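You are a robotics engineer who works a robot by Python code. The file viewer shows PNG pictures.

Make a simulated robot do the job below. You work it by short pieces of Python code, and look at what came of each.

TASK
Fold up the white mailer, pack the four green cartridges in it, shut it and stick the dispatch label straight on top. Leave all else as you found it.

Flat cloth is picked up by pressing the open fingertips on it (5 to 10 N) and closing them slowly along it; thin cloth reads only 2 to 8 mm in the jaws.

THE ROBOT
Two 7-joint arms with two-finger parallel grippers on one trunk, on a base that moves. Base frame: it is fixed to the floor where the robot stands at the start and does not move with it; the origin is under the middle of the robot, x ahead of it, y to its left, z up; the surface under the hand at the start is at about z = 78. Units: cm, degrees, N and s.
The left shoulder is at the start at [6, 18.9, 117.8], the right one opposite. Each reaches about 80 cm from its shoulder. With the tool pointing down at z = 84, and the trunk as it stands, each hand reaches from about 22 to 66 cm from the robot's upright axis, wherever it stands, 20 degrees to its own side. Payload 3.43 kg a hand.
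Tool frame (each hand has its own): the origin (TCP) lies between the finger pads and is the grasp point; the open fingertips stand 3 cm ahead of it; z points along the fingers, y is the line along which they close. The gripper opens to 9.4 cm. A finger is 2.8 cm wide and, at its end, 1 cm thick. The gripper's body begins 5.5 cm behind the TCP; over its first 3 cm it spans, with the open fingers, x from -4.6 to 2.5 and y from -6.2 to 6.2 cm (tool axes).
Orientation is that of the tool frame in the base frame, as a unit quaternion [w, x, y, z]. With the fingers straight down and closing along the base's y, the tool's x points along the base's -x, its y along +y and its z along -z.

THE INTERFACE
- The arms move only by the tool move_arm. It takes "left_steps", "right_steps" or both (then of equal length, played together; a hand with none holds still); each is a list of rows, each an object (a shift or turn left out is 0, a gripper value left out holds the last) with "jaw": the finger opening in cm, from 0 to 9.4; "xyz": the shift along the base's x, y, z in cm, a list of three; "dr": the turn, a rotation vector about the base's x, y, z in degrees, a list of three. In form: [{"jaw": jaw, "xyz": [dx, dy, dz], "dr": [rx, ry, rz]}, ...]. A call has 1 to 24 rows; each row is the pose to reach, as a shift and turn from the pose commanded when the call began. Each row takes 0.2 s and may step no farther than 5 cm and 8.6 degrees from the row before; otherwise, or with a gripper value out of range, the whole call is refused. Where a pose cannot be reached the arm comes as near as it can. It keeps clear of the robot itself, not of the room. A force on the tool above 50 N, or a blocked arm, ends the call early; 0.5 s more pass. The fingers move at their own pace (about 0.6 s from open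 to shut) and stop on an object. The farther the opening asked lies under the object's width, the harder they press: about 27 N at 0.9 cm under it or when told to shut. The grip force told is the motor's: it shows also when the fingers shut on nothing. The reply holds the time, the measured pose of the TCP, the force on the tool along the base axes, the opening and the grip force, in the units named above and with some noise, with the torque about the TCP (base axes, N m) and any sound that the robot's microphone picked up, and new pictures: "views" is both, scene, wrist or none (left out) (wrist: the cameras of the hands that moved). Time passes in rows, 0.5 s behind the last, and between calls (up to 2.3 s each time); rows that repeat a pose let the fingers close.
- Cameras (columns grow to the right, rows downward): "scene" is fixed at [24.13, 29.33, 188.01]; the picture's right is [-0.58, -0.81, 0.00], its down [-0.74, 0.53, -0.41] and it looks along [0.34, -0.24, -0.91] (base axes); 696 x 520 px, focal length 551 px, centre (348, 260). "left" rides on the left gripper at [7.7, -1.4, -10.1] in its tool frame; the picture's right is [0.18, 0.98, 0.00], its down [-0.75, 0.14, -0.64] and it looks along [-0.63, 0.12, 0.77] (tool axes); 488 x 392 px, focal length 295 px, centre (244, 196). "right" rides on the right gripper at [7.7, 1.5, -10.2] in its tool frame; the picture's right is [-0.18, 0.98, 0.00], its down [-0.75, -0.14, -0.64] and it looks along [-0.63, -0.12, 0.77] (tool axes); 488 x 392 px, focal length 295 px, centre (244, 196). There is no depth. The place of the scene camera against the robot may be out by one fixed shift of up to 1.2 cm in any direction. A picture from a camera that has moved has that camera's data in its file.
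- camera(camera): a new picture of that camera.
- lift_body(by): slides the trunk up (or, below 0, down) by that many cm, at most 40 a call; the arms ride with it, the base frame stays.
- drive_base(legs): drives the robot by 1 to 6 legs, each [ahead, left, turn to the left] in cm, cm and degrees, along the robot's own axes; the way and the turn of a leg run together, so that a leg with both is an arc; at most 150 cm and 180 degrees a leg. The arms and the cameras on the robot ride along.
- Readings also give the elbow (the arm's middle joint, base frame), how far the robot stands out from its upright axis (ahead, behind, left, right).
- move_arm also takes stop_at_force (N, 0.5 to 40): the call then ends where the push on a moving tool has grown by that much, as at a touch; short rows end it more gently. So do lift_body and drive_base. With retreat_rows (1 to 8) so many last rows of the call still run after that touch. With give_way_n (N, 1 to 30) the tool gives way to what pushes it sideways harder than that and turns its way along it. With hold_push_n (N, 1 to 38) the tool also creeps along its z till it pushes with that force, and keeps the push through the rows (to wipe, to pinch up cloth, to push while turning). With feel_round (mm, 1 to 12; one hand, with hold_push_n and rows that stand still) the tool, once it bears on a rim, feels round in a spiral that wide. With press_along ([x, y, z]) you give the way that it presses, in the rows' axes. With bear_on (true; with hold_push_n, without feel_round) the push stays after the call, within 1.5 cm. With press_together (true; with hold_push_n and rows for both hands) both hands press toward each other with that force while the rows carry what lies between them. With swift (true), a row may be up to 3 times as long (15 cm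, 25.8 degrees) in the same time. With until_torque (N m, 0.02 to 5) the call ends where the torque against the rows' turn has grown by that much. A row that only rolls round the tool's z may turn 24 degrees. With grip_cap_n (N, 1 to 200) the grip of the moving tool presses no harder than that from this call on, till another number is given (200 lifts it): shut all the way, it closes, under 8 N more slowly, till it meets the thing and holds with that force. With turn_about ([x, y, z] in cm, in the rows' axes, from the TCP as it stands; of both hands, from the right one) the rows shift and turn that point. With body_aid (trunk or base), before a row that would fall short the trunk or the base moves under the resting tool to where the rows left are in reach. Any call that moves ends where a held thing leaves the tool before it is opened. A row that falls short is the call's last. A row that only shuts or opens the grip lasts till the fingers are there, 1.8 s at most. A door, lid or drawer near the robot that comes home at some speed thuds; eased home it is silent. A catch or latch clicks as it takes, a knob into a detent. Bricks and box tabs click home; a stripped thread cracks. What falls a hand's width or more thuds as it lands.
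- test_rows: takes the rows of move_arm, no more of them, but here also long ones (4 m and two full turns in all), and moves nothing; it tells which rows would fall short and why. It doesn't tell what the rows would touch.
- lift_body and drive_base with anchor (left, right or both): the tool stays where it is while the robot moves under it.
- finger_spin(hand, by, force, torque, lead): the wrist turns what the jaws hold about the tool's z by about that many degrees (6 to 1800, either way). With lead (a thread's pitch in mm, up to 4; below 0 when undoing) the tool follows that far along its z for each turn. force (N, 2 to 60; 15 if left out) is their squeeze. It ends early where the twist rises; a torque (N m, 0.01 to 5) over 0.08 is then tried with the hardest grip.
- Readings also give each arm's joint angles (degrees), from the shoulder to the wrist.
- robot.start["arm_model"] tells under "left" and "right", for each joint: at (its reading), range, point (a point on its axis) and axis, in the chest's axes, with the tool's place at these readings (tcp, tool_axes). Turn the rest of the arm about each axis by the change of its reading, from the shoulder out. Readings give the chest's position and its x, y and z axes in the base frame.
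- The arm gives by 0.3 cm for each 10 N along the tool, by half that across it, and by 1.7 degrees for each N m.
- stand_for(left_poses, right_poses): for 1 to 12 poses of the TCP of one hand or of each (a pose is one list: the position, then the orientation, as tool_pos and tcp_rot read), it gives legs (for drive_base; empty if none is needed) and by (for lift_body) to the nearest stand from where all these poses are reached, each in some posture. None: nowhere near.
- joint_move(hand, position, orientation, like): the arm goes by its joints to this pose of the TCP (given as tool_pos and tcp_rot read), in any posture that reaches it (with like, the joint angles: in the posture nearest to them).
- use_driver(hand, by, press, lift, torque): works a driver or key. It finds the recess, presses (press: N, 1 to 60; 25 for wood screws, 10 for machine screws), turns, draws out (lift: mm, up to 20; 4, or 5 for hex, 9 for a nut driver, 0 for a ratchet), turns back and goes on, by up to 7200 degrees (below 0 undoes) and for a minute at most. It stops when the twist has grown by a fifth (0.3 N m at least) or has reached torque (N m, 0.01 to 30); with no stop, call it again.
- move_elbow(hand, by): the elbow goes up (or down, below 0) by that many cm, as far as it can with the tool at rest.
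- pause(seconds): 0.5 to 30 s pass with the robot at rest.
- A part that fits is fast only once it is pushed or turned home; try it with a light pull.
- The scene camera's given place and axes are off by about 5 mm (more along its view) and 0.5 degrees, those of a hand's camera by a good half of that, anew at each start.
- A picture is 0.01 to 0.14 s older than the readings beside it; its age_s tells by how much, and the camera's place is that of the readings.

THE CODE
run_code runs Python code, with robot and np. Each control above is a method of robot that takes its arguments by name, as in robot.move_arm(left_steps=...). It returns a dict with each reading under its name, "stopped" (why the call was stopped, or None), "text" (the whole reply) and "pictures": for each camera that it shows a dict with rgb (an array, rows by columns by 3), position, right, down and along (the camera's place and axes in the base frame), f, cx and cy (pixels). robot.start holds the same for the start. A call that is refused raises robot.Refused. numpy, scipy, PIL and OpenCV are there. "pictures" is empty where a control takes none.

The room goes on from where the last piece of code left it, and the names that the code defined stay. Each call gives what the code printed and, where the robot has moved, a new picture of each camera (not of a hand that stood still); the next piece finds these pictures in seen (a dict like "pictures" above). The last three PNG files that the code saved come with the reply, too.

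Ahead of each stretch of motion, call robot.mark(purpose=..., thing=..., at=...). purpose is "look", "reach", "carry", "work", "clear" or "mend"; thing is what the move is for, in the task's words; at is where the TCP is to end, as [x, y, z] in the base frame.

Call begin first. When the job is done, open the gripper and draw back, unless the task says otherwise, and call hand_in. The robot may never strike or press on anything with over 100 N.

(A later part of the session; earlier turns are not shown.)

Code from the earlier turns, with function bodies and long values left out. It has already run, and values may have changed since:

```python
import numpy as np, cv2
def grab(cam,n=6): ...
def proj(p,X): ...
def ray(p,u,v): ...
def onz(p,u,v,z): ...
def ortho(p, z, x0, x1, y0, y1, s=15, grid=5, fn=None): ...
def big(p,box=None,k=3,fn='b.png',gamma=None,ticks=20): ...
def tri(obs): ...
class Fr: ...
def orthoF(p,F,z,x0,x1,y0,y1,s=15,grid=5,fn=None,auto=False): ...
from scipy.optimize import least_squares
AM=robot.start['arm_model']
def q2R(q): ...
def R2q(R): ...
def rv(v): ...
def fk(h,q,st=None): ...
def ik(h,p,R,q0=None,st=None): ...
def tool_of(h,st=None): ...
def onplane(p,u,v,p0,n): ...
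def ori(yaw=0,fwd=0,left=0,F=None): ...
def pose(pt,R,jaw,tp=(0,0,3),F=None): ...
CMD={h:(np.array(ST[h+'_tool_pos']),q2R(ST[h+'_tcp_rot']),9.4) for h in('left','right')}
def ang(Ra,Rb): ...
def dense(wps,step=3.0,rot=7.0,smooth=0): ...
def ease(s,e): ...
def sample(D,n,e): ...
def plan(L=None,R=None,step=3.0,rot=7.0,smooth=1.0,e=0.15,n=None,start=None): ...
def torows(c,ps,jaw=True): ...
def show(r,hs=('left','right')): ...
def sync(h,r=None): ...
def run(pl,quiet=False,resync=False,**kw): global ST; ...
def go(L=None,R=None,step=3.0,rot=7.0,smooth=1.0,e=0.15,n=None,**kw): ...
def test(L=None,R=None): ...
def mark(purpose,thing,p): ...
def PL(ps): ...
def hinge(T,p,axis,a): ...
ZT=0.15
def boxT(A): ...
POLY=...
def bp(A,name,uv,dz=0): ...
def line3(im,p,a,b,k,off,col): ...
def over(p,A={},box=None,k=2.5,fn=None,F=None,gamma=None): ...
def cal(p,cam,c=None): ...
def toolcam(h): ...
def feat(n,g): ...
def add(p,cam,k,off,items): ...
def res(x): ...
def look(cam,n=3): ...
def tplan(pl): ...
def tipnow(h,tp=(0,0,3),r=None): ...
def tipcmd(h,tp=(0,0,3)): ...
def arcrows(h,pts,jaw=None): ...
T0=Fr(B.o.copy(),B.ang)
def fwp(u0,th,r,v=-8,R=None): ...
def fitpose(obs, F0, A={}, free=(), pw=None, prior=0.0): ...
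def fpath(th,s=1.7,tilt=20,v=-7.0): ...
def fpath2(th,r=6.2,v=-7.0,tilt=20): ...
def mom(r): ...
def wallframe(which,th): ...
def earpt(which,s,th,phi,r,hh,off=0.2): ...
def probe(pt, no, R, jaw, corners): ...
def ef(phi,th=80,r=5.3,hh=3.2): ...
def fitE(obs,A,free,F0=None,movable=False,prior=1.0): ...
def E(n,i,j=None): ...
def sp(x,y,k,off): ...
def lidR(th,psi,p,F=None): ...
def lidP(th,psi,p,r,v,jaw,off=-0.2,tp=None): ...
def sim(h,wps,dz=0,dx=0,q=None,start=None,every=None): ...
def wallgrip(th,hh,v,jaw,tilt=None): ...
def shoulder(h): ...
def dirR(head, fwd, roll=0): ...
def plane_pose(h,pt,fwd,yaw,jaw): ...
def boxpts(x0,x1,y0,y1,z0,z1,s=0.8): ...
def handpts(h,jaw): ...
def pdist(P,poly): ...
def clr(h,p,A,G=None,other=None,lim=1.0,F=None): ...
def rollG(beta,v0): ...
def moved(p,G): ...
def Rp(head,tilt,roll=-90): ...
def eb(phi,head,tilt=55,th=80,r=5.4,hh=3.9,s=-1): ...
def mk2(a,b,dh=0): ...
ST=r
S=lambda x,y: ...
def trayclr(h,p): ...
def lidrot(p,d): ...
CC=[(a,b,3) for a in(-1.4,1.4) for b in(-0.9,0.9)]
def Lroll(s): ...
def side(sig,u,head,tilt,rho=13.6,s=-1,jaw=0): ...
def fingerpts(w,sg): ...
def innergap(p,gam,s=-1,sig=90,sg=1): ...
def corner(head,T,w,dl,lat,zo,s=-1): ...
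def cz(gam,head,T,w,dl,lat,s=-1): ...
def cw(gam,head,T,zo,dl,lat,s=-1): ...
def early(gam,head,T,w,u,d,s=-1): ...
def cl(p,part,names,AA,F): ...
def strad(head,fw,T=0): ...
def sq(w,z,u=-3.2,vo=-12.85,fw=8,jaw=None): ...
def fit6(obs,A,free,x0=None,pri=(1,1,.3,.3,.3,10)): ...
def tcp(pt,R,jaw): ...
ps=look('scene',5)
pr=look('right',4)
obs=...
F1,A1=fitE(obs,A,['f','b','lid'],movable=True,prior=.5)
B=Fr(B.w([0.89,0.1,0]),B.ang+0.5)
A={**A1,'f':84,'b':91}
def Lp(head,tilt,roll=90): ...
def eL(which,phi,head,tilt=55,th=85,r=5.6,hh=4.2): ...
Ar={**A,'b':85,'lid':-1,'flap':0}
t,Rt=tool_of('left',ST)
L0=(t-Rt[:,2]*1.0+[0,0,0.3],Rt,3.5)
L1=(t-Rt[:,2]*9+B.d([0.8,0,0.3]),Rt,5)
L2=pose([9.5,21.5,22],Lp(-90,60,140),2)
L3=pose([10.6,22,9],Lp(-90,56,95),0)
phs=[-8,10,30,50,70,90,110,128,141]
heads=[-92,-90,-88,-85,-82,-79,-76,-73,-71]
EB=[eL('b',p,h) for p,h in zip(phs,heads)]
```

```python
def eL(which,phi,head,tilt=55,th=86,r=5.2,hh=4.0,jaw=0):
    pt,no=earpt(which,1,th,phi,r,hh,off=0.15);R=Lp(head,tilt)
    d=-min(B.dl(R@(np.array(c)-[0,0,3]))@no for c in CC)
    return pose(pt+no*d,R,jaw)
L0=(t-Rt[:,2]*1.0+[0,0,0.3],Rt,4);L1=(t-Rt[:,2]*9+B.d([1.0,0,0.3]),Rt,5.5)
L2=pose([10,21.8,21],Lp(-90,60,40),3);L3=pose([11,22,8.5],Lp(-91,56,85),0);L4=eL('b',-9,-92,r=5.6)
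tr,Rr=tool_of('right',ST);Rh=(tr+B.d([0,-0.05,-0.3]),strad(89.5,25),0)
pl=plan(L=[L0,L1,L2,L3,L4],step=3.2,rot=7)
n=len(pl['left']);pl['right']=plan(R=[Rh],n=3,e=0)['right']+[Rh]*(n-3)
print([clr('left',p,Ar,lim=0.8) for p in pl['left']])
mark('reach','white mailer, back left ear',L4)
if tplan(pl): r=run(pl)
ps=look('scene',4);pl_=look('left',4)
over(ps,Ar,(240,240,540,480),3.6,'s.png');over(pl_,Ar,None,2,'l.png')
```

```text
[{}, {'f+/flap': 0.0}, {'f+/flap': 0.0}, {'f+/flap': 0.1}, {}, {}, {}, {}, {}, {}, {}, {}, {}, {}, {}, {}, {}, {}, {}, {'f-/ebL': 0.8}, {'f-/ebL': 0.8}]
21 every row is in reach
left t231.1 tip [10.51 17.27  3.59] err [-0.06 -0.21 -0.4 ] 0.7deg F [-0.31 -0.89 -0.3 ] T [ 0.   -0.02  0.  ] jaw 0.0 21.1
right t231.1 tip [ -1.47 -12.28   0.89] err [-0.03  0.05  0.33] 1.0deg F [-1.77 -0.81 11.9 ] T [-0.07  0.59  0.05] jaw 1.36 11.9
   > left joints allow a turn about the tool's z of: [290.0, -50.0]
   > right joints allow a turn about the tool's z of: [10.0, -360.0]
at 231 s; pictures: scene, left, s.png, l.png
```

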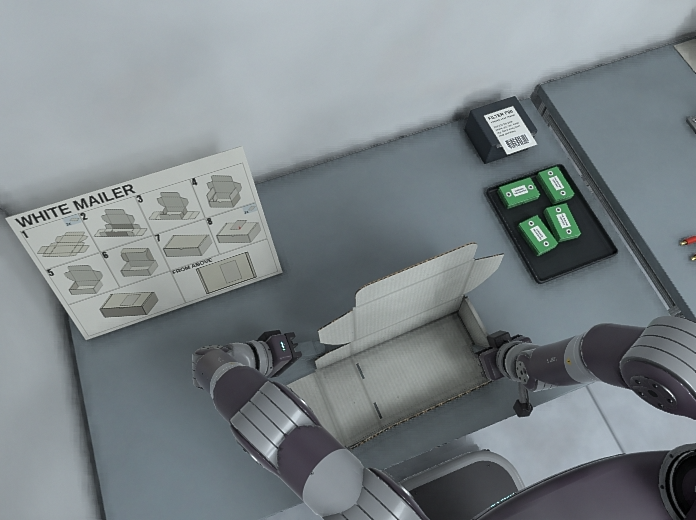

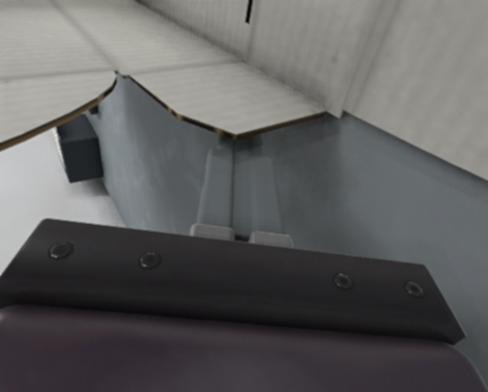

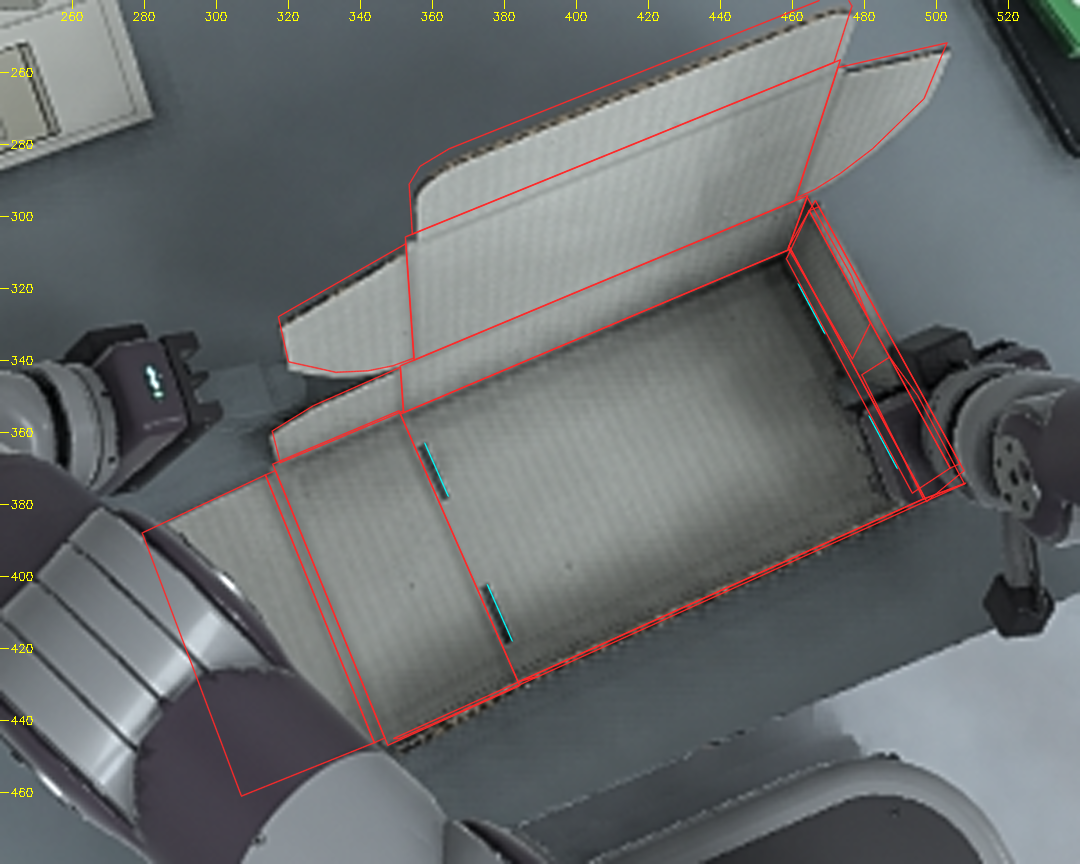

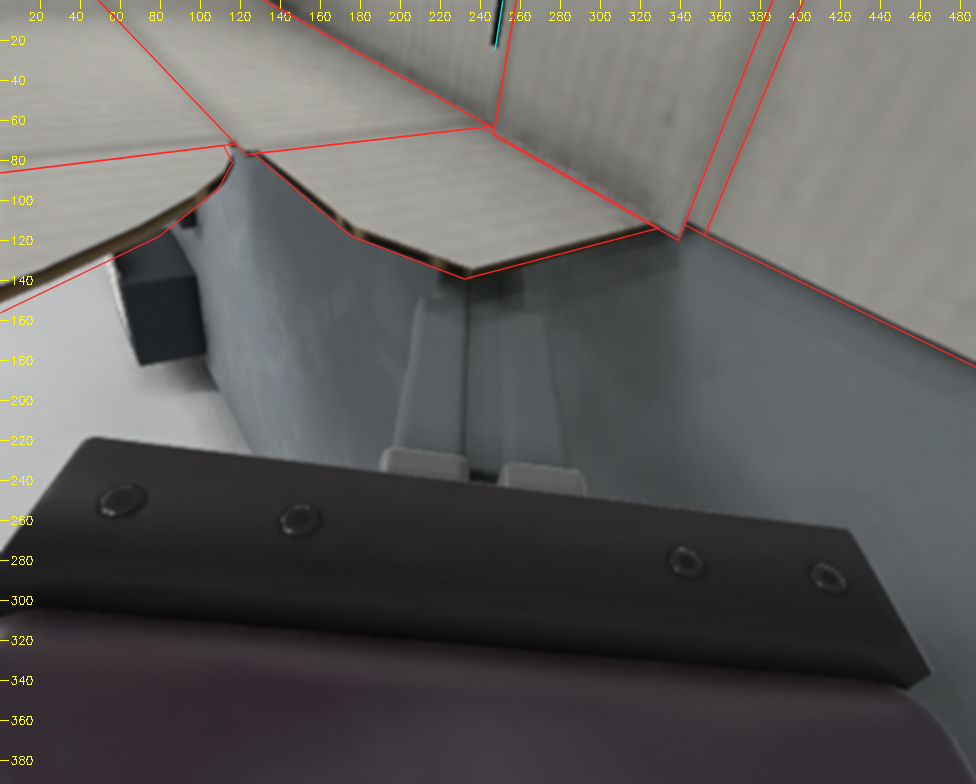

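```python
sync('left');A={**Ar,'b':85.5,'lid':0.5}
phs=[10,30,50,70,90,110,127,141];heads=[-90,-88,-85,-81,-77,-74,-72,-71]
EB=[eL('b',p,h,r=rr) for p,h,rr in zip(phs,heads,[5.6,5.5,5.4,5.3,5.2,5.2,5.2,5.2])]
for ph,p in zip(phs,EB): print(ph,B.l(p[0]+3*p[1][:,2]),clr('left',p,{**A,'ebL':max(ph,0)}))
T1=[pose([0.5,12.5,4.6],Lp(-75,55),0),pose([-2.5,18,5.5],Lp(-80,55),0),pose([-5.5,22,5.2],Lp(-84,55),0),pose([-10.5,22,4.6],Lp(-86,55),0),eL('f',-9,-86,th=84,r=5.6)]
pl=plan(L=EB,step=1.8,rot=5);pl2=plan(L=T1,step=3,rot=6,start={'left':EB[-1]})
print([clr('left',p,{**A,'ebL':76},lim=0.8) for p in pl2['left']])
pl['right']=[CMD['right']]*len(pl['left'])
mark('work','white mailer, back left ear',EB[-1])
if tplan(pl):
    r=run(pl,grip_cap_n=200)
    pe=look('left',2);over(pe,{**A,'ebL':141},None,1.6,'l0.png')
    if not r['stopped']:
        mark('reach','white mailer, front left ear',T1[-1])
        if tplan(pl2): r=run(pl2)
ps=look('scene',4);pl_=look('left',4)
over(ps,{**A,'ebL':76},(240,240,540,480),3.6,'s.png');over(pl_,{**A,'ebL':76},None,2,'l.png')
```

```text
10 [ 8.85 18.    4.09] {'f+/ebL': 0.3, 'f-/ebL': 0.1}
30 [ 6.88 17.8   4.23] {'f+/ebL': 0.5, 'f-/ebL': 0.0}
50 [ 5.04 16.85  4.36] {'f+/ebL': 0.6, 'f-/ebL': 0.0}
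70 [ 3.65 15.23  4.46] {'f+/ebL': 0.7, 'f-/ebL': 0.0}
90 [ 2.99 13.17  4.5 ] {'f+/ebL': 0.8, 'f-/ebL': 0.0}
110 [ 3.05 11.12  4.5 ] {'f+/ebL': 0.8, 'f-/ebL': 0.0}
127 [3.4  9.92 4.47] {'f+/ebL': 0.8, 'f-/ebL': 0.0}
141 [3.92 8.97 4.44] {'f+/ebL': 0.7, 'f-/ebL': 0.0}
[{'f+/ebL': 0.0, 'f-/ebL': 0.0}, {'f+/ebL': 0.0, 'f-/ebL': 0.0}, {'f+/ebL': 0.1, 'f-/ebL': 0.0}, {}, {}, {}, {}, {}, {'f-/efL': 0.5}, {}, {}]
10 every row is in reach
left t234.4 tip [3.99 9.05 4.57] err [0.07 0.06 0.15] 0.5deg F [-1.15  0.56  0.1 ] T [ 0.01 -0.03 -0.03] jaw 0.0 21.4
right t234.4 tip [ -1.45 -12.3    0.89] err [-0.01  0.05  0.33] 1.0deg F [ 1.09 -2.11  9.  ] T [-0.    0.59 -0.06] jaw 1.34 26.9
   > left joints allow a turn about the tool's z of: [270.0, -80.0]
   > right joints allow a turn about the tool's z of: [10.0, -360.0]
11 every row is in reach
left t237.1 tip [-10.68  17.47   3.99] err [ 0.06 -0.03  0.12] 0.4deg F [ 0.21  0.87 -0.7 ] T [0.02 0.   0.01] jaw 0.0 20.9
   > left joints allow a turn about the tool's z of: [260.0, -90.0]
at 237 s; pictures: scene, left, l0.png, s.png, l.png
```

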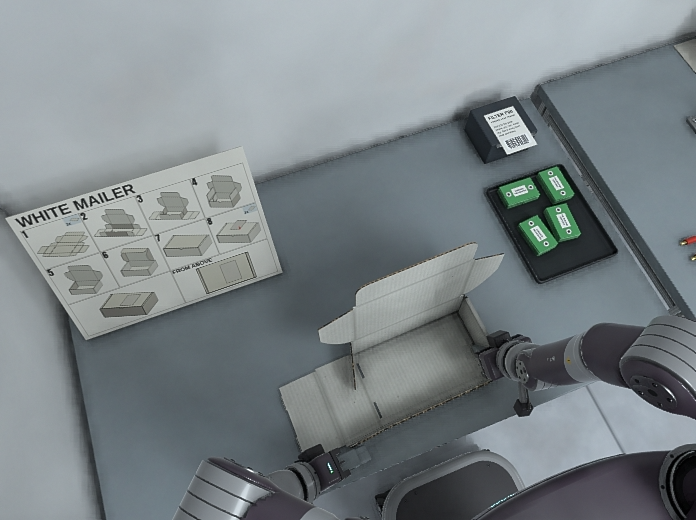

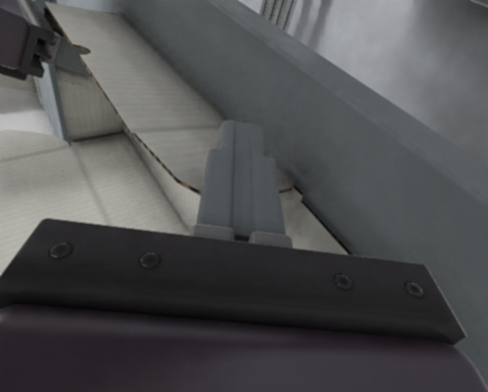

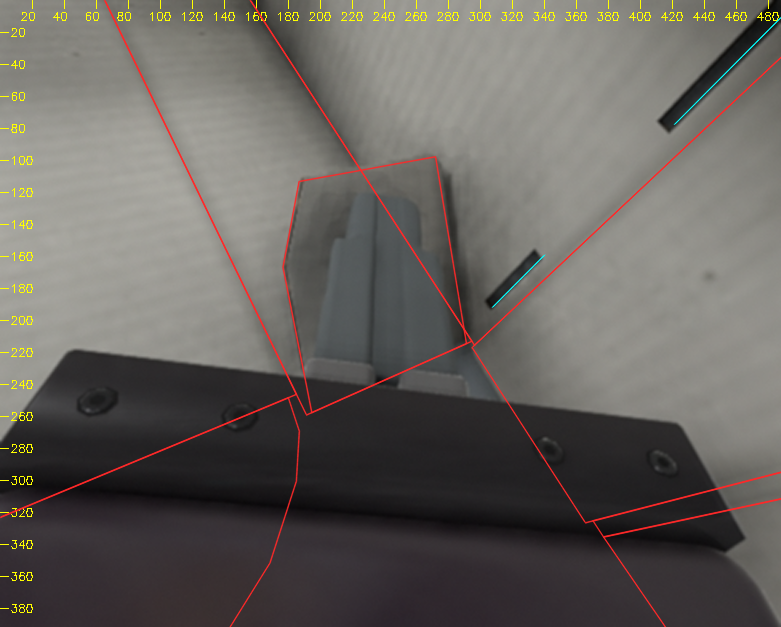

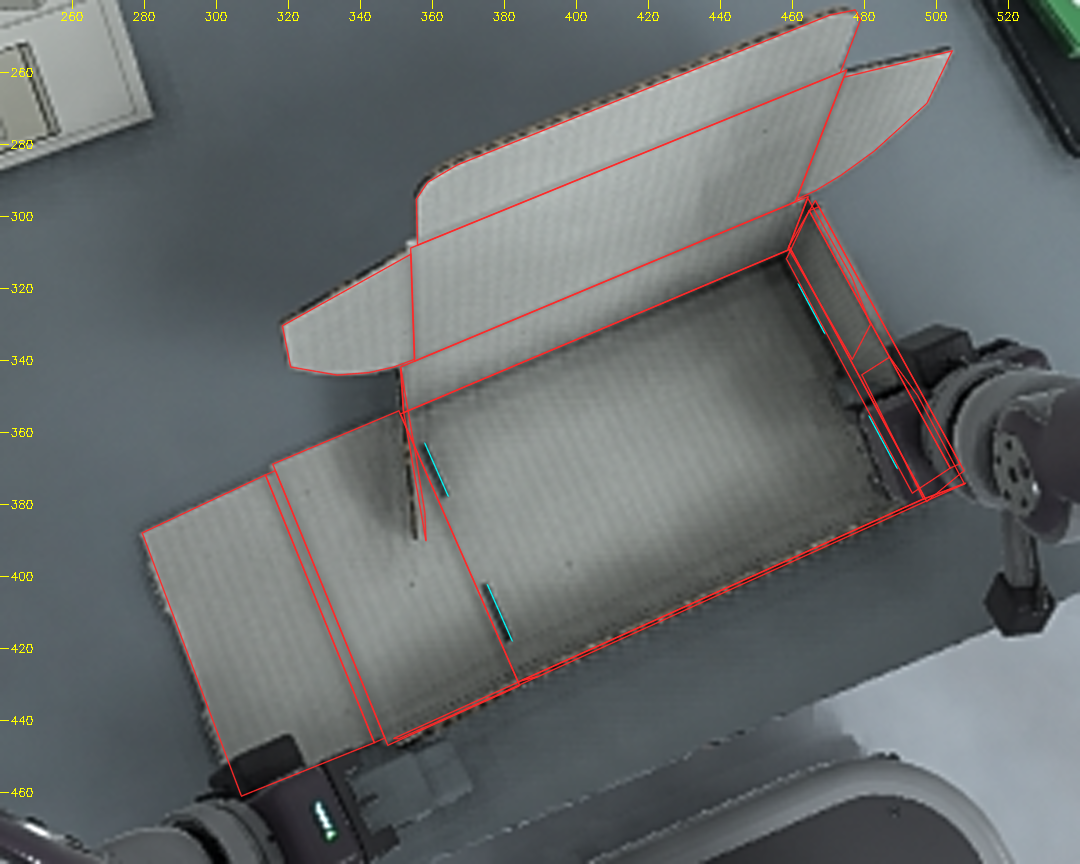

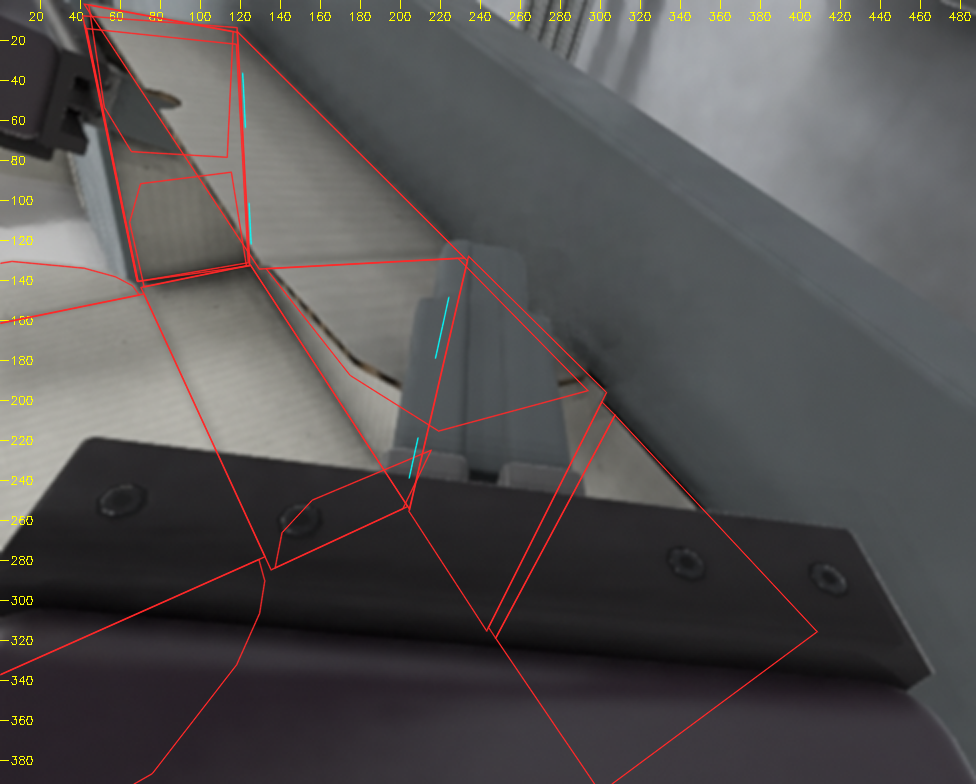

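```python
A={**A,'ebL':72,'f':83}
heads=[-86,-86,-87,-88,-90,-92,-94,-95]
EF=[eL('f',p,h,th=83.5,r=rr) for p,h,rr in zip(phs,heads,[5.6,5.5,5.4,5.3,5.2,5.2,5.2,5.2])]
for ph,p in zip(phs,EF): print(ph,B.l(p[0]+3*p[1][:,2]),clr('left',p,{**A,'efL':max(ph,0)}))
R55=Lp(-90,55)
T2=[pose([-2.8,13,4.6],Lp(-93,55),0),pose([-1.8,21,5.2],R55,0),pose([-0.8,28.5,4.6],R55,0),pose([-0.5,30.6,2.4],R55,0)]
Rhold=CMD['right'];Gt=rollG(8,-12.5);Gt[2,3]+=0.55;Rtip=moved(Rhold,Gt)
pl=plan(L=EF,step=1.8,rot=5);pl2=plan(L=T2,step=3,rot=6,start={'left':EF[-1]})
n=len(pl2['left']);rr=plan(R=[Rtip],n=4)['right']
pl2['right']=[Rhold]*(n-2)+rr;pl2['left']+=[T2[-1]]*2
print([B.l(p[0]+3*p[1][:,2]).round(1).tolist() for p in pl2['left']])
print(clr('left',T2[-1],A,G=Gt),clr('right',(Rtip[0],Rtip[1],1.35),A,G=Gt))
mark('work','white mailer, front left ear',EF[-1])
if tplan(pl):
    r=run(pl)
    pe=look('left',2);over(pe,{**A,'efL':141},None,1.6,'l0.png')
    if not r['stopped']:
        mark('reach','white mailer, left side wall',T2[-1])
        if tplan(pl2): r=run(pl2)
ps=look('scene',4);pl_=look('left',4)
A['efL']=72
over(ps,A,(240,240,540,480),3.6,'s.png');big(pl_,None,2,'l.png')
```

```text
10 [-9.06 18.01  4.04] {'f+/efL': 0.4, 'f-/efL': 0.0}
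30 [-7.05 17.79  4.27] {'f+/efL': 0.6, 'f-/efL': 0.0}
50 [-5.17 16.78  4.49] {'f+/efL': 0.7, 'f-/efL': 0.1}
70 [-3.78 15.05  4.65] {'f+/efL': 0.8, 'f-/efL': 0.1}
90 [-3.19 12.87  4.71] {'f+/efL': 0.8, 'f-/efL': 0.1}
110 [-3.14 11.4   4.72] {'f+/efL': 0.8, 'f-/efL': 0.0}
127 [-3.46 10.1   4.68] {'f+/efL': 0.7, 'f-/efL': 0.0}
141 [-3.99  9.07  4.62] {'f+/efL': 0.6, 'f-/efL': 0.1}
[[-3.7, 10.1, 4.6], [-3.0, 12.9, 4.7], [-2.4, 15.8, 4.8], [-2.1, 18.8, 5.0], [-1.7, 21.7, 5.1], [-1.3, 24.7, 4.9], [-0.9, 27.5, 4.4], [-0.6, 29.8, 3.2], [-0.5, 30.6, 2.4], [-0.5, 30.6, 2.4], [-0.5, 30.6, 2.4]]
{} {'f+/table': 0.7, 'f+/base': 0.0, 'f+/efR': 0.3, 'f+/ebR': 0.8, 'f+/sR': 0.5, 'f+/t1R': 0.1, 'f+/t2R': 0.1, 'f-/table': 0.3, 'f-/base': 0.6, 'f-/efR': 0.6, 'f-/sR': 0.4, 'f-/t1R': 0.4, 'f-/t2R': 1.0, 'body/efR': 0.1, 'body/sR': 0.1, 'body/t1R': 0.1, 'body/t2R': 0.2}
10 every row is in reach
left t239.4 tip [-3.81  9.29  4.78] err [0.16 0.21 0.18] 0.5deg F [-0.13  0.59 -0.5 ] T [-0.01 -0.01  0.  ] jaw 0.0 20.5
   > left joints allow a turn about the tool's z of: [270.0, -80.0]
11 right hand would fall short: row 10, 11 (row 10: joint 3, 7 at its end (1 is at the shoulder); short by 0.3 cm and 3.0 degrees; another posture of the arm reaches the last pose; with body_aid the robot looks for a place from which the rows are in reach)
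at 239 s; pictures: scene, left, l0.png, s.png, l.png
```

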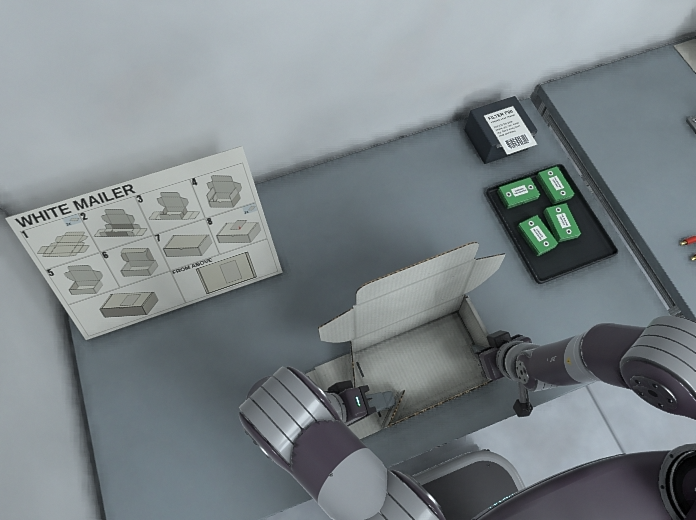

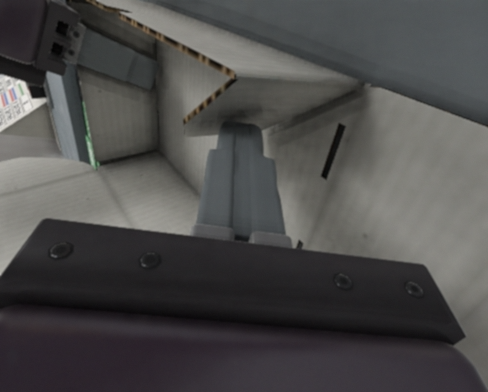

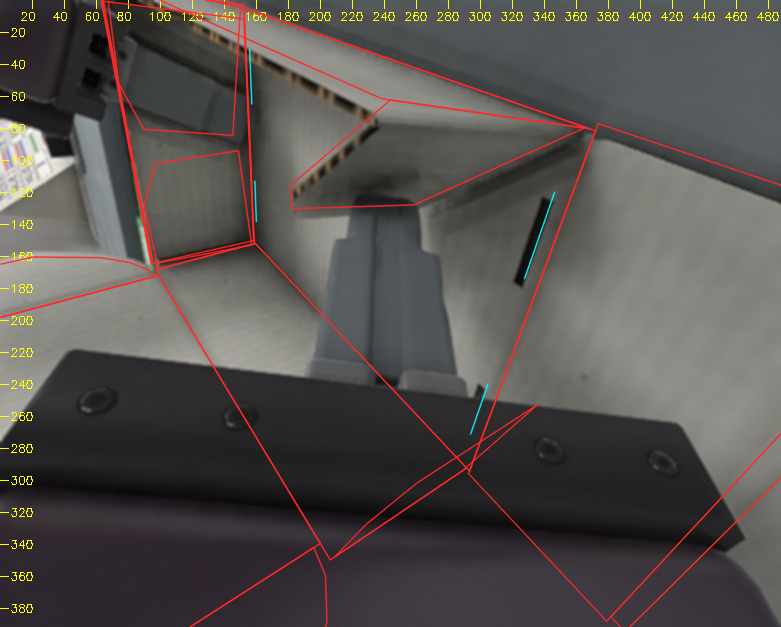

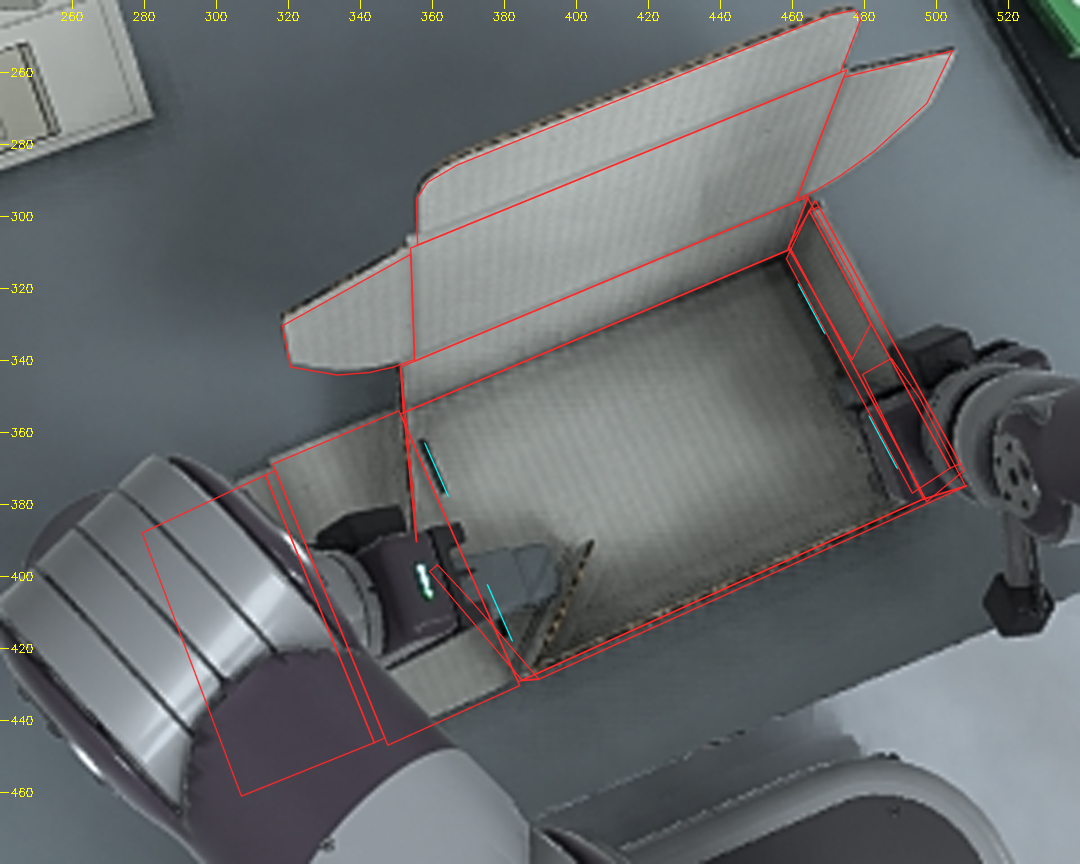

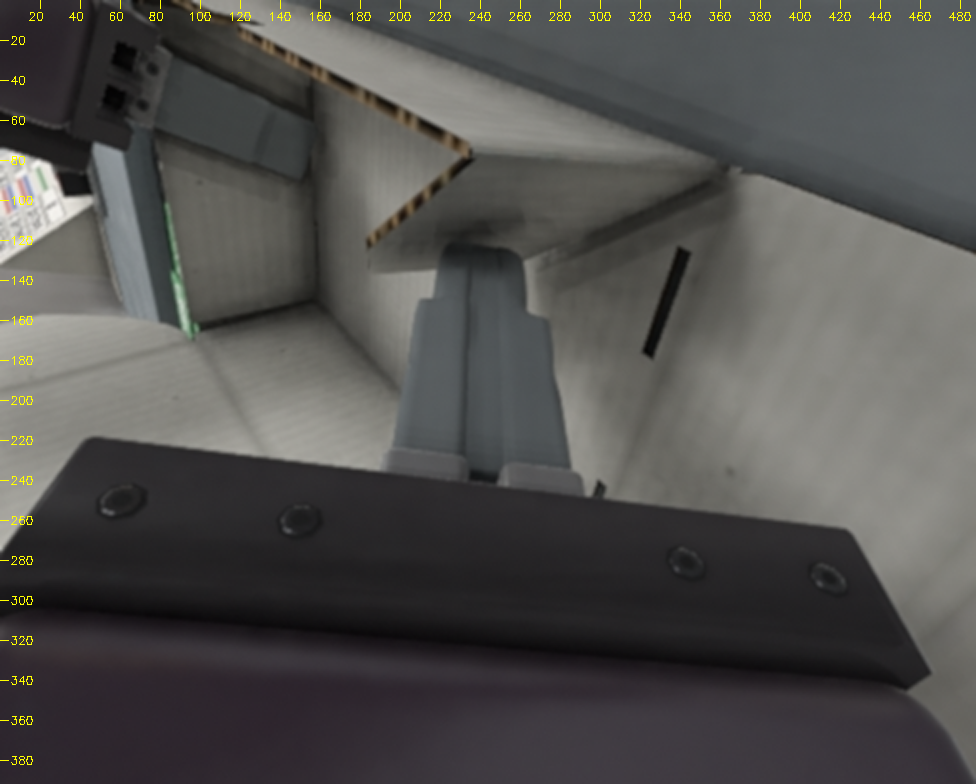

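```python
for roll,pit,lift in((4,0,3.0),(3,0,3.7),(5,3,2.6),(0,0,5.6)):
    Gt=hinge(np.eye(4),[0,0,0],[0,1,0],pit)@rollG(roll,-12.5);Gt[2,3]+=lift;Rtip=moved(Rhold,Gt)
    print(roll,pit,lift,Gt[:3,:3]@[0,28.3,0]+Gt[:3,3]);tplan(plan(R=[Rtip],n=4))
print(ST['right_joint angles'])
```

```text
4 0 3.0 [ 0.   28.2   5.85]
4 every row is in reach
3 0 3.7 [ 0.   28.24  5.84]
4 every row is in reach
5 3 2.6 [ 0.19 28.14  6.15]
4 every row is in reach
0 0 5.6 [ 0.  28.3  5.6]
4 every row is in reach
[-24.1, 10.1, 84.9, 75.3, -146.0, 15.6, 168.0]
at 239 s; pictures: scene
```

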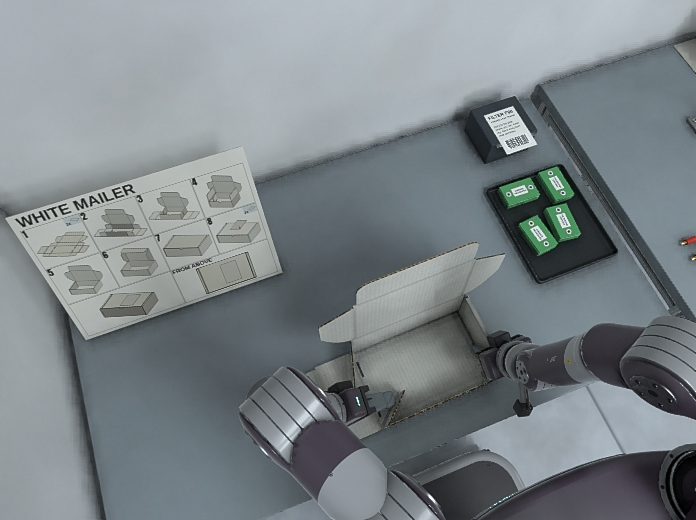

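```python
Gt=rollG(4,-12.5);Gt[2,3]+=3.2;Rtip=moved(Rhold,Gt)
pl2=plan(L=T2,step=3,rot=6);n=len(pl2['left']);rr=plan(R=[Rtip],n=4)['right']
pl2['right']=[Rhold]*(n-2)+rr;pl2['left']+=[T2[-1]]*2
mark('reach','white mailer, left side wall',T2[-1])
if tplan(pl2): r=run(pl2)
ps=look('scene',4);pl_=look('left',4)
big(ps,(240,240,540,480),3.6,'s.png');big(pl_,None,2,'l.png')
```

```text
11 every row is in reach
left t242.7 tip [-0.53 30.59  2.35] err [-0.03 -0.02 -0.04] 0.3deg F [ 1.11 -0.37  0.4 ] T [-0.01 -0.01  0.02] jaw 0.0 20.9
right t242.7 tip [ -1.36 -12.48   3.77] err [ 0.04 -0.09 -0.02] 0.2deg F [ 0.64  0.35 -1.  ] T [-0.13  0.05  0.05] jaw 1.33 27.2
   > left joints allow a turn about the tool's z of: [280.0, -60.0]
   > right joints allow a turn about the tool's z of: [0.0, -350.0]
at 243 s; pictures: scene, right, left, s.png, l.png
```

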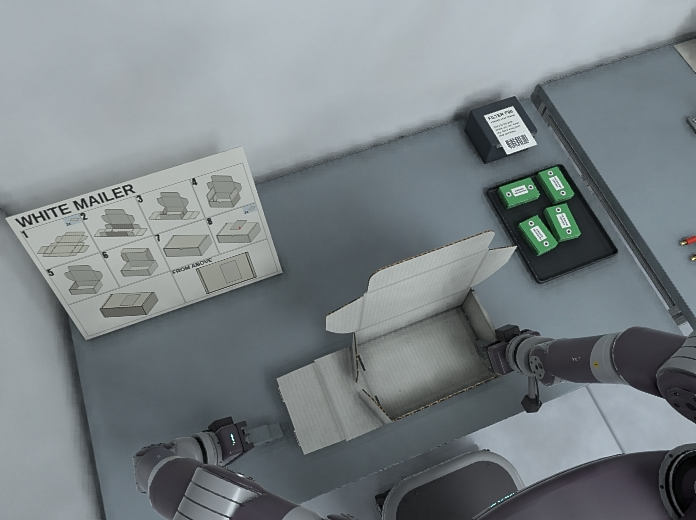

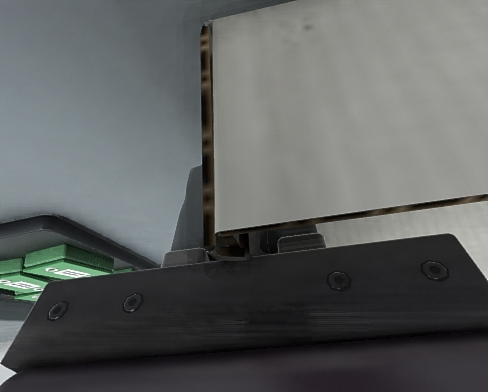

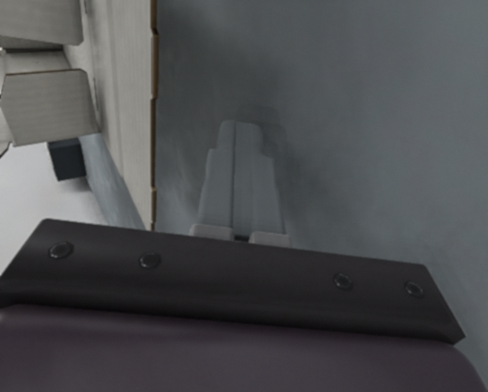

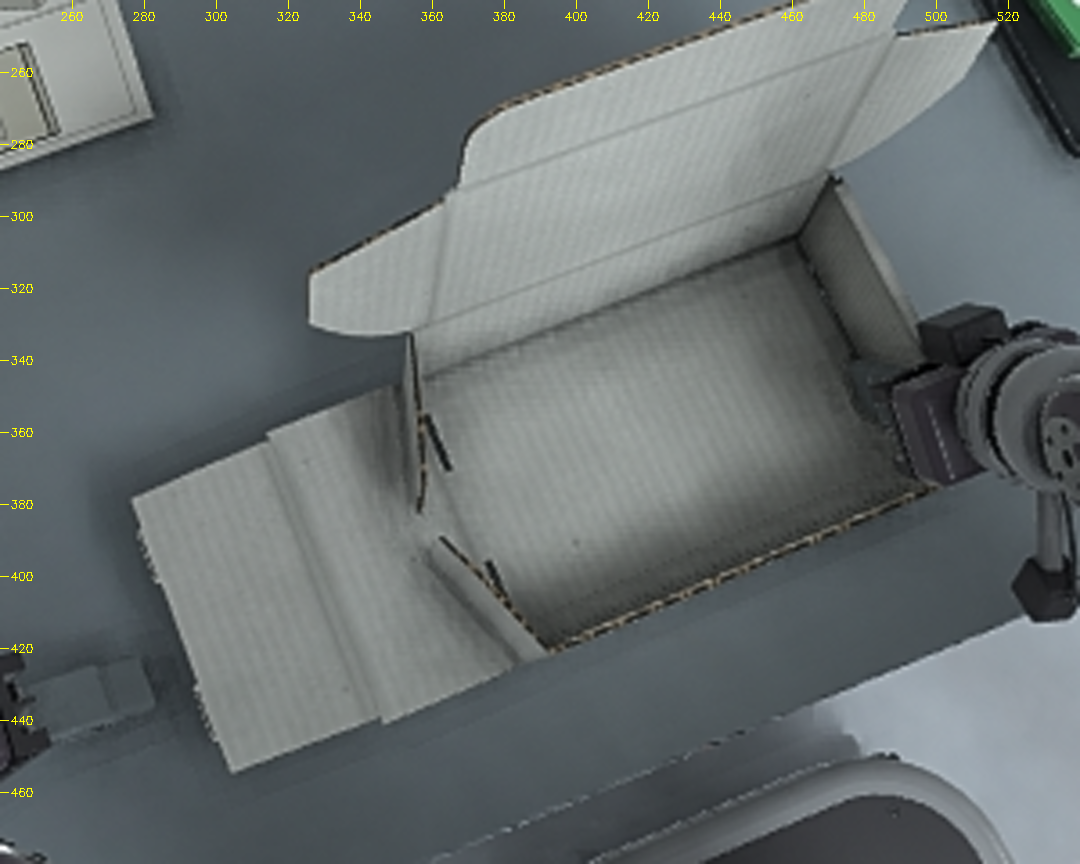

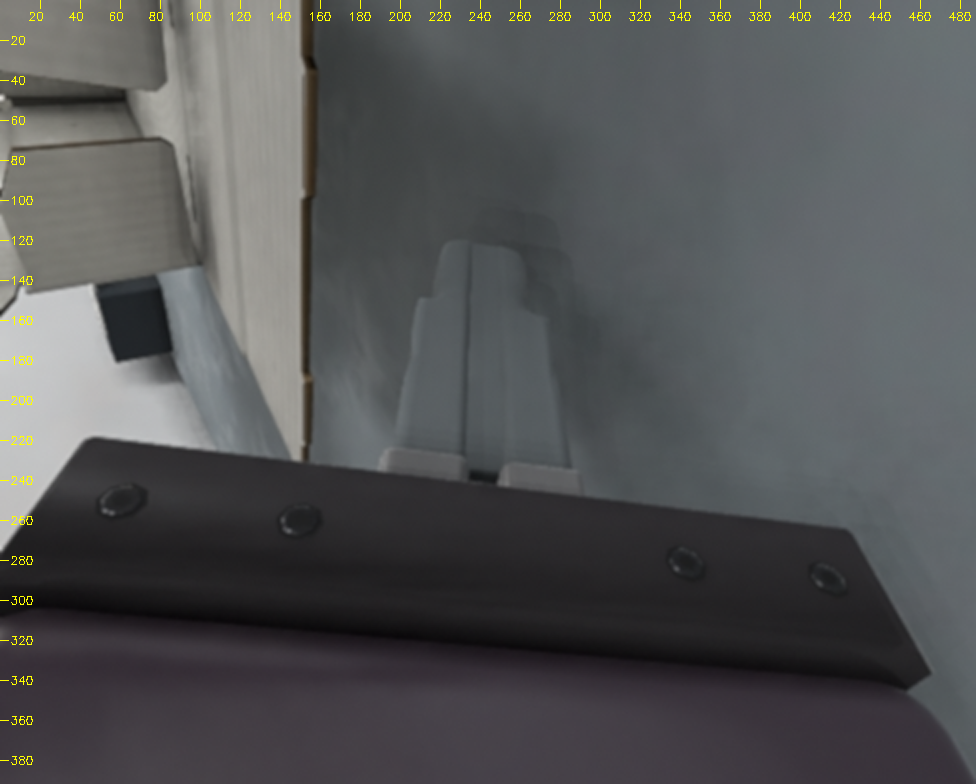

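```python
def fit6(obs,A,free,x0=None,pri=(1,1,.3,.3,.3,10)):
    def Gm(x):
        M=hinge(np.eye(4),[0,0,0],[0,1,0],x[3]);M=hinge(np.eye(4),[0,-12.4,0],[1,0,0],x[4])@M
        M=hinge(np.eye(4),[0,0,0],[0,0,1],x[2])@M;M[:3,3]+=[x[0],x[1],x[5]];return M
    x0=np.array(x0 if x0 is not None else np.zeros(6),float)
    def f(x):
        M=Gm(x);AA={**A,**dict(zip(free,x[6:]))};o=[]
        for p,n,uv,px in obs:
            X=B.w(bp(AA,n,uv)@M[:3,:3].T+M[:3,3]);px=np.array(px,float)
            if X.ndim==1: o+=list(proj(p,X)-px)
            else:
                X=X-p['position'];nn=np.cross(X[0],X[1]);nn/=np.linalg.norm(nn);o.append(p['f']*(ray(p,*px)@nn))
        return np.r_[o,(x[:6]-x0)*np.array(pri)]
    s=least_squares(f,list(x0)+[A.get(k,0) for k in free])
    print('du dv yaw pitch roll dz',s.x[:6],{k:round(float(v),1) for k,v in zip(free,s.x[6:])},'res',s.fun[:-6].round(1));return Gm(s.x),{**A,**dict(zip(free,map(float,s.x[6:])))},s.x[:6]
obs=[(pl_,'t2L',[(-7.4,28.05),(7.4,28.05)],(153.5,15)),(pl_,'t2L',[(-7.4,28.05),(7.4,28.05)],(153.5,150)),(pl_,'t2L',(-2.56,28.05),(153.5,98)),(pl_,'t2L',(2.56,28.05),(153.5,188)),
(ps,'t2L',(7.4,28.05),(277,378.5)),(ps,'t2L',(-7.4,28.05),(305,454.5)),(ps,'sL',(8.1,20.05),(314.5,360)),(ps,'sL',(-8.1,20.05),(346.5,440.5)),(ps,'b',(15.45,12.2),(354,333)),(ps,'f',(-15.45,12.2),(392,421)),(ps,'b',(15.45,-12.2),(471,290)),
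(ps,'ebL',(13.75,19.65),(356.5,382)),(ps,'efL',(-13.75,19.65),(362.5,389)),(pl_,'ebL',(8.2,12.2),(98,132)),(pl_,'ebL',(15.25,12.2),(13,146)),(pl_,'ebL',[(8.25,19.65),(13.75,19.65)],(50,71.5)),(pl_,'efL',[(-8.25,19.65),(-13.75,19.65)],(50,41))]
Gm,A2,x=fit6(obs,A,['f','b','efL','ebL'],[0,0,0,0,3,2.9],pri=(1,1,.3,.3,.1,3))
print(Gm[:3,:3]@[0,28.3,0.1]+Gm[:3,3])
```

```text
du dv yaw pitch roll dz [ 0.21  0.06 -0.35 -0.35  4.06  2.85] {'f': 85.3, 'b': 88.2, 'efL': 70.6, 'ebL': 70.3} res [-0.4  0.2 -0.   2.3  0.5 -2.4 -1.2  1.4 -0.8  2.1 -0.4  0.9  0.4  2.
  0.7  1.3  0.9 -0.  -0.5 -0.7  0.2 -5.1  0.   0.2  0.1  1.1 -0.9 -2.3
  0.4  0.8]
[ 0.38 28.25  5.83]
at 243 s; pictures: none, as the robot has not moved
```

```python
A={**A,'efL':70.5,'ebL':70.5,'f':85,'b':86}
def under(sig,u,R,rho=13.3,jaw=0,s=1,n='t2L',AA=None):
    AA=AA or {'s'+n[-1]:sig};T=boxT(AA)[n];Ti=np.linalg.inv(T)
    c=T[:3,:3]@[u,s*(12.4+rho),ZT]+T[:3,3];p=pose(c,R,jaw);H=handpts('left',jaw)
    P=B.l(np.vstack([H['f+'],H['f-']])@R.T+p[0]);Q=P@Ti[:3,:3].T+Ti[:3,3];m=np.abs(Q[:,1])<28.1
    d=Q[m,2].max()-(ZT-0.1);return (p[0]-B.d(T[:3,2])*d,R,jaw)
S1=[under(sg,-0.3,Lp(-90,tl)) for sg,tl in((22,57),(32,56),(44,55))]
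E0=[pose([-0.4,28.5,1.7],R55,0),pose([-0.3,25.9,1.8],R55,0)]
for p in S1: print(B.l(p[0]+3*p[1][:,2]))
print([clr('left',p,A,G=Gm) for p in E0])
pa=plan(L=E0,step=1.8);pb=plan(L=S1,step=1.0,start={'left':E0[-1]});na,nb=len(pa['left']),len(pb['left'])
rr=plan(R=[Rhold],n=5)['right']
pl={'left':pa['left']+[E0[-1]]*2+pb['left'],'right':[Rtip]*na+rr+[Rhold]*(nb+2-5)}
print(len(pl['left']),len(pl['right']))
mark('work','white mailer, left side wall',S1[-1])
k=na+2+nb//2
if tplan(pl): r=run({h:v[:k] for h,v in pl.items()})
rest={h:v[k:] for h,v in pl.items()}
ps=look('scene',4);pl_=look('left',4)
big(ps,(240,240,540,480),3.6,'s.png');big(pl_,None,2,'l.png')
```

```text
[-0.3  25.41  3.46]
[-0.3  24.43  5.99]
[-0.3  22.89  8.43]
[{'f+/table': 0.7}, {'f+/table': 0.8, 'f-/t2L': 0.3}]
15 15
15 every row is in reach
left t245.1 tip [-0.15 24.86  5.  ] err [ 0.15 -0.01  0.12] 0.4deg F [-0.4   0.42 -1.2 ] T [ 0.02 -0.04 -0.01] jaw 0.0 21.0
right t245.1 tip [ -1.38 -12.43   0.87] err [ 0.07 -0.12  0.31] 1.4deg F [-0.08 -0.12 11.5 ] T [0.27 0.64 0.02] jaw 1.34 27.1
   > left joints allow a turn about the tool's z of: [280.0, -60.0]
   > right joints allow a turn about the tool's z of: [10.0, -360.0]
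at 245 s; pictures: scene, right, left, s.png, l.png
```

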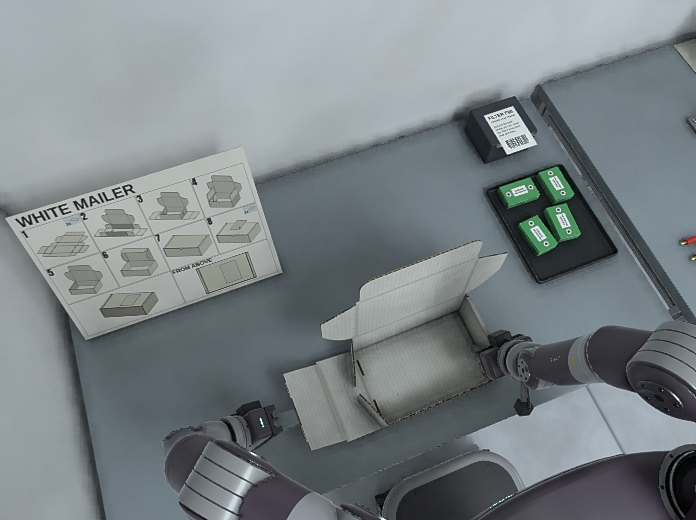

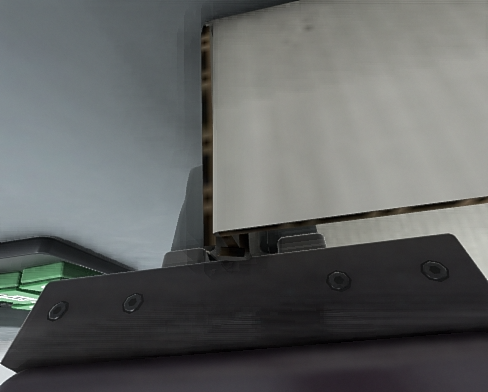

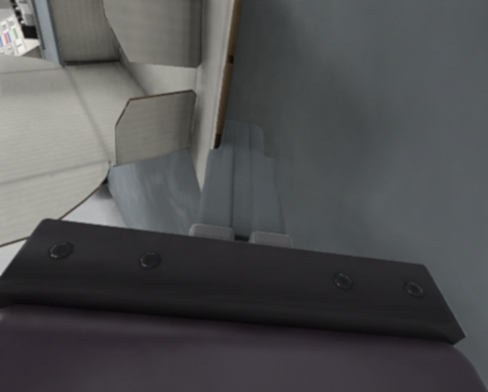

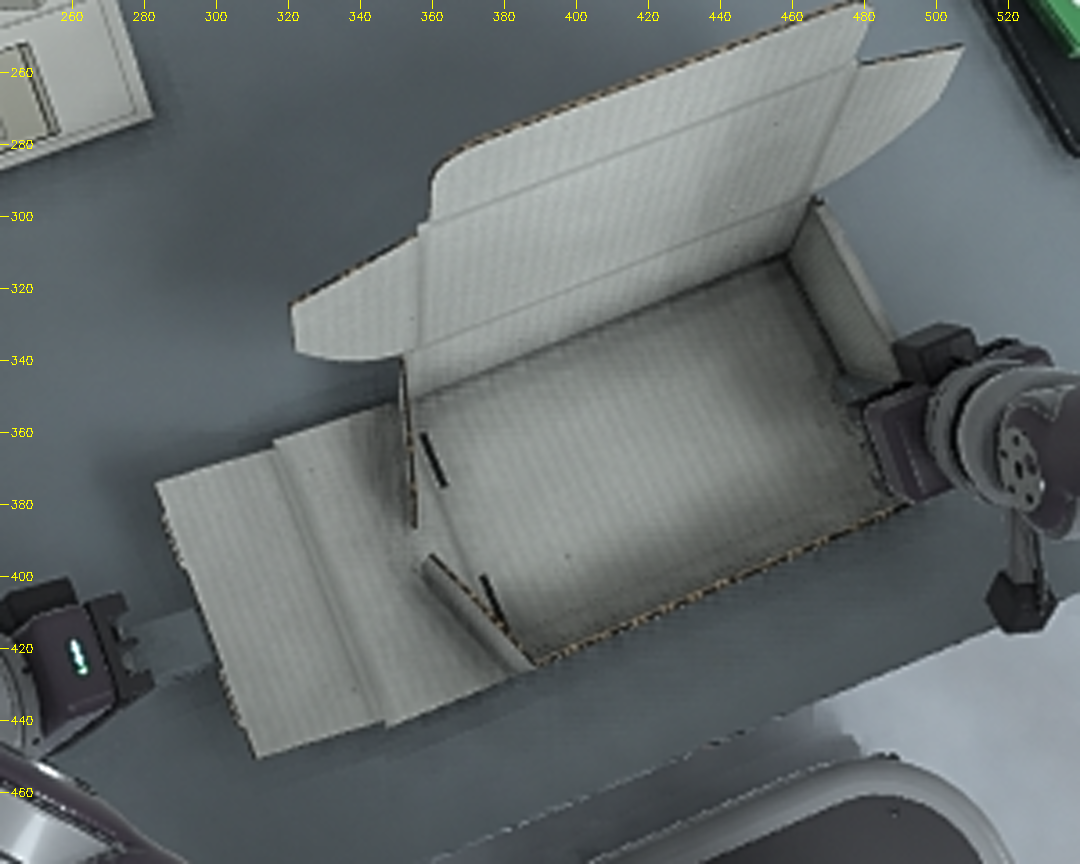

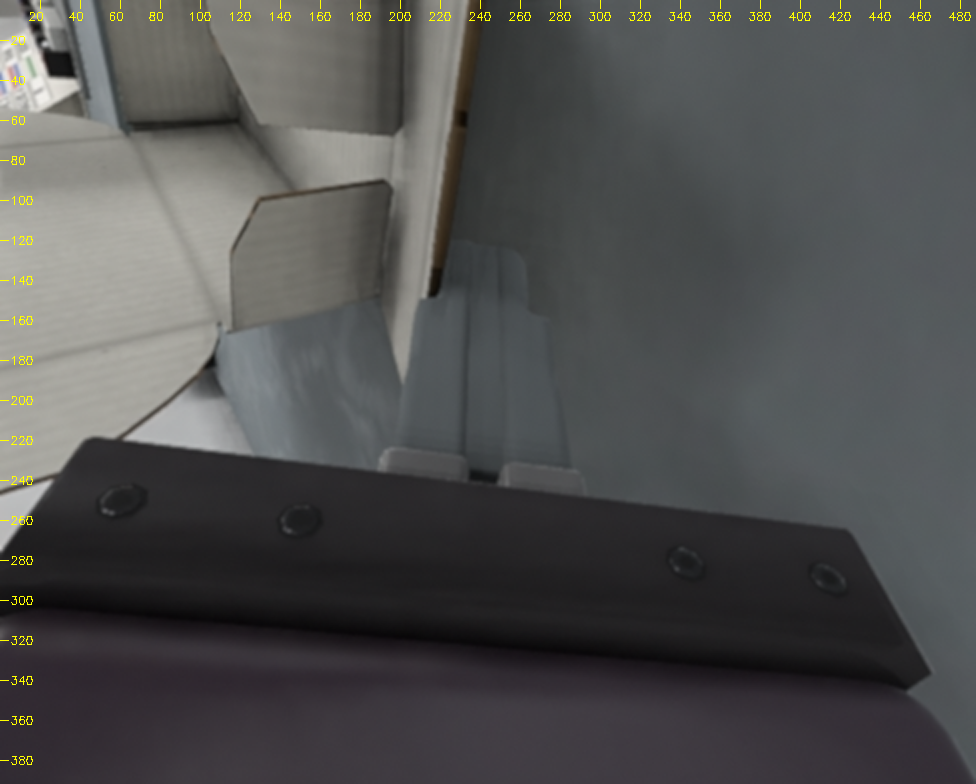

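```python
r=run({'left':rest['left']},stop_at_force=5);show(r,['right'])
ps=look('scene',4);pl_=look('left',4)
big(ps,(240,240,540,480),3.6,'s.png');big(pl_,None,2,'l.png')
```

```text
left t247.1 tip [-0.08 22.97  8.42] err [0.21 0.06 0.01] 0.7deg F [-0.12  1.92 -3.4 ] T [0.1  0.   0.01] jaw 0.0 21.3
   > left joints allow a turn about the tool's z of: [280.0, -60.0]
right t247.1 tip [ -1.34 -12.42   0.89] err [ 0.09 -0.17  0.33] 2.1deg F [-1.14 -4.05 11.3 ] T [0.96 0.47 0.14] jaw 1.34 26.7
   > left joints allow a turn about the tool's z of: [280.0, -60.0]
at 247 s; pictures: scene, left, s.png, l.png
```

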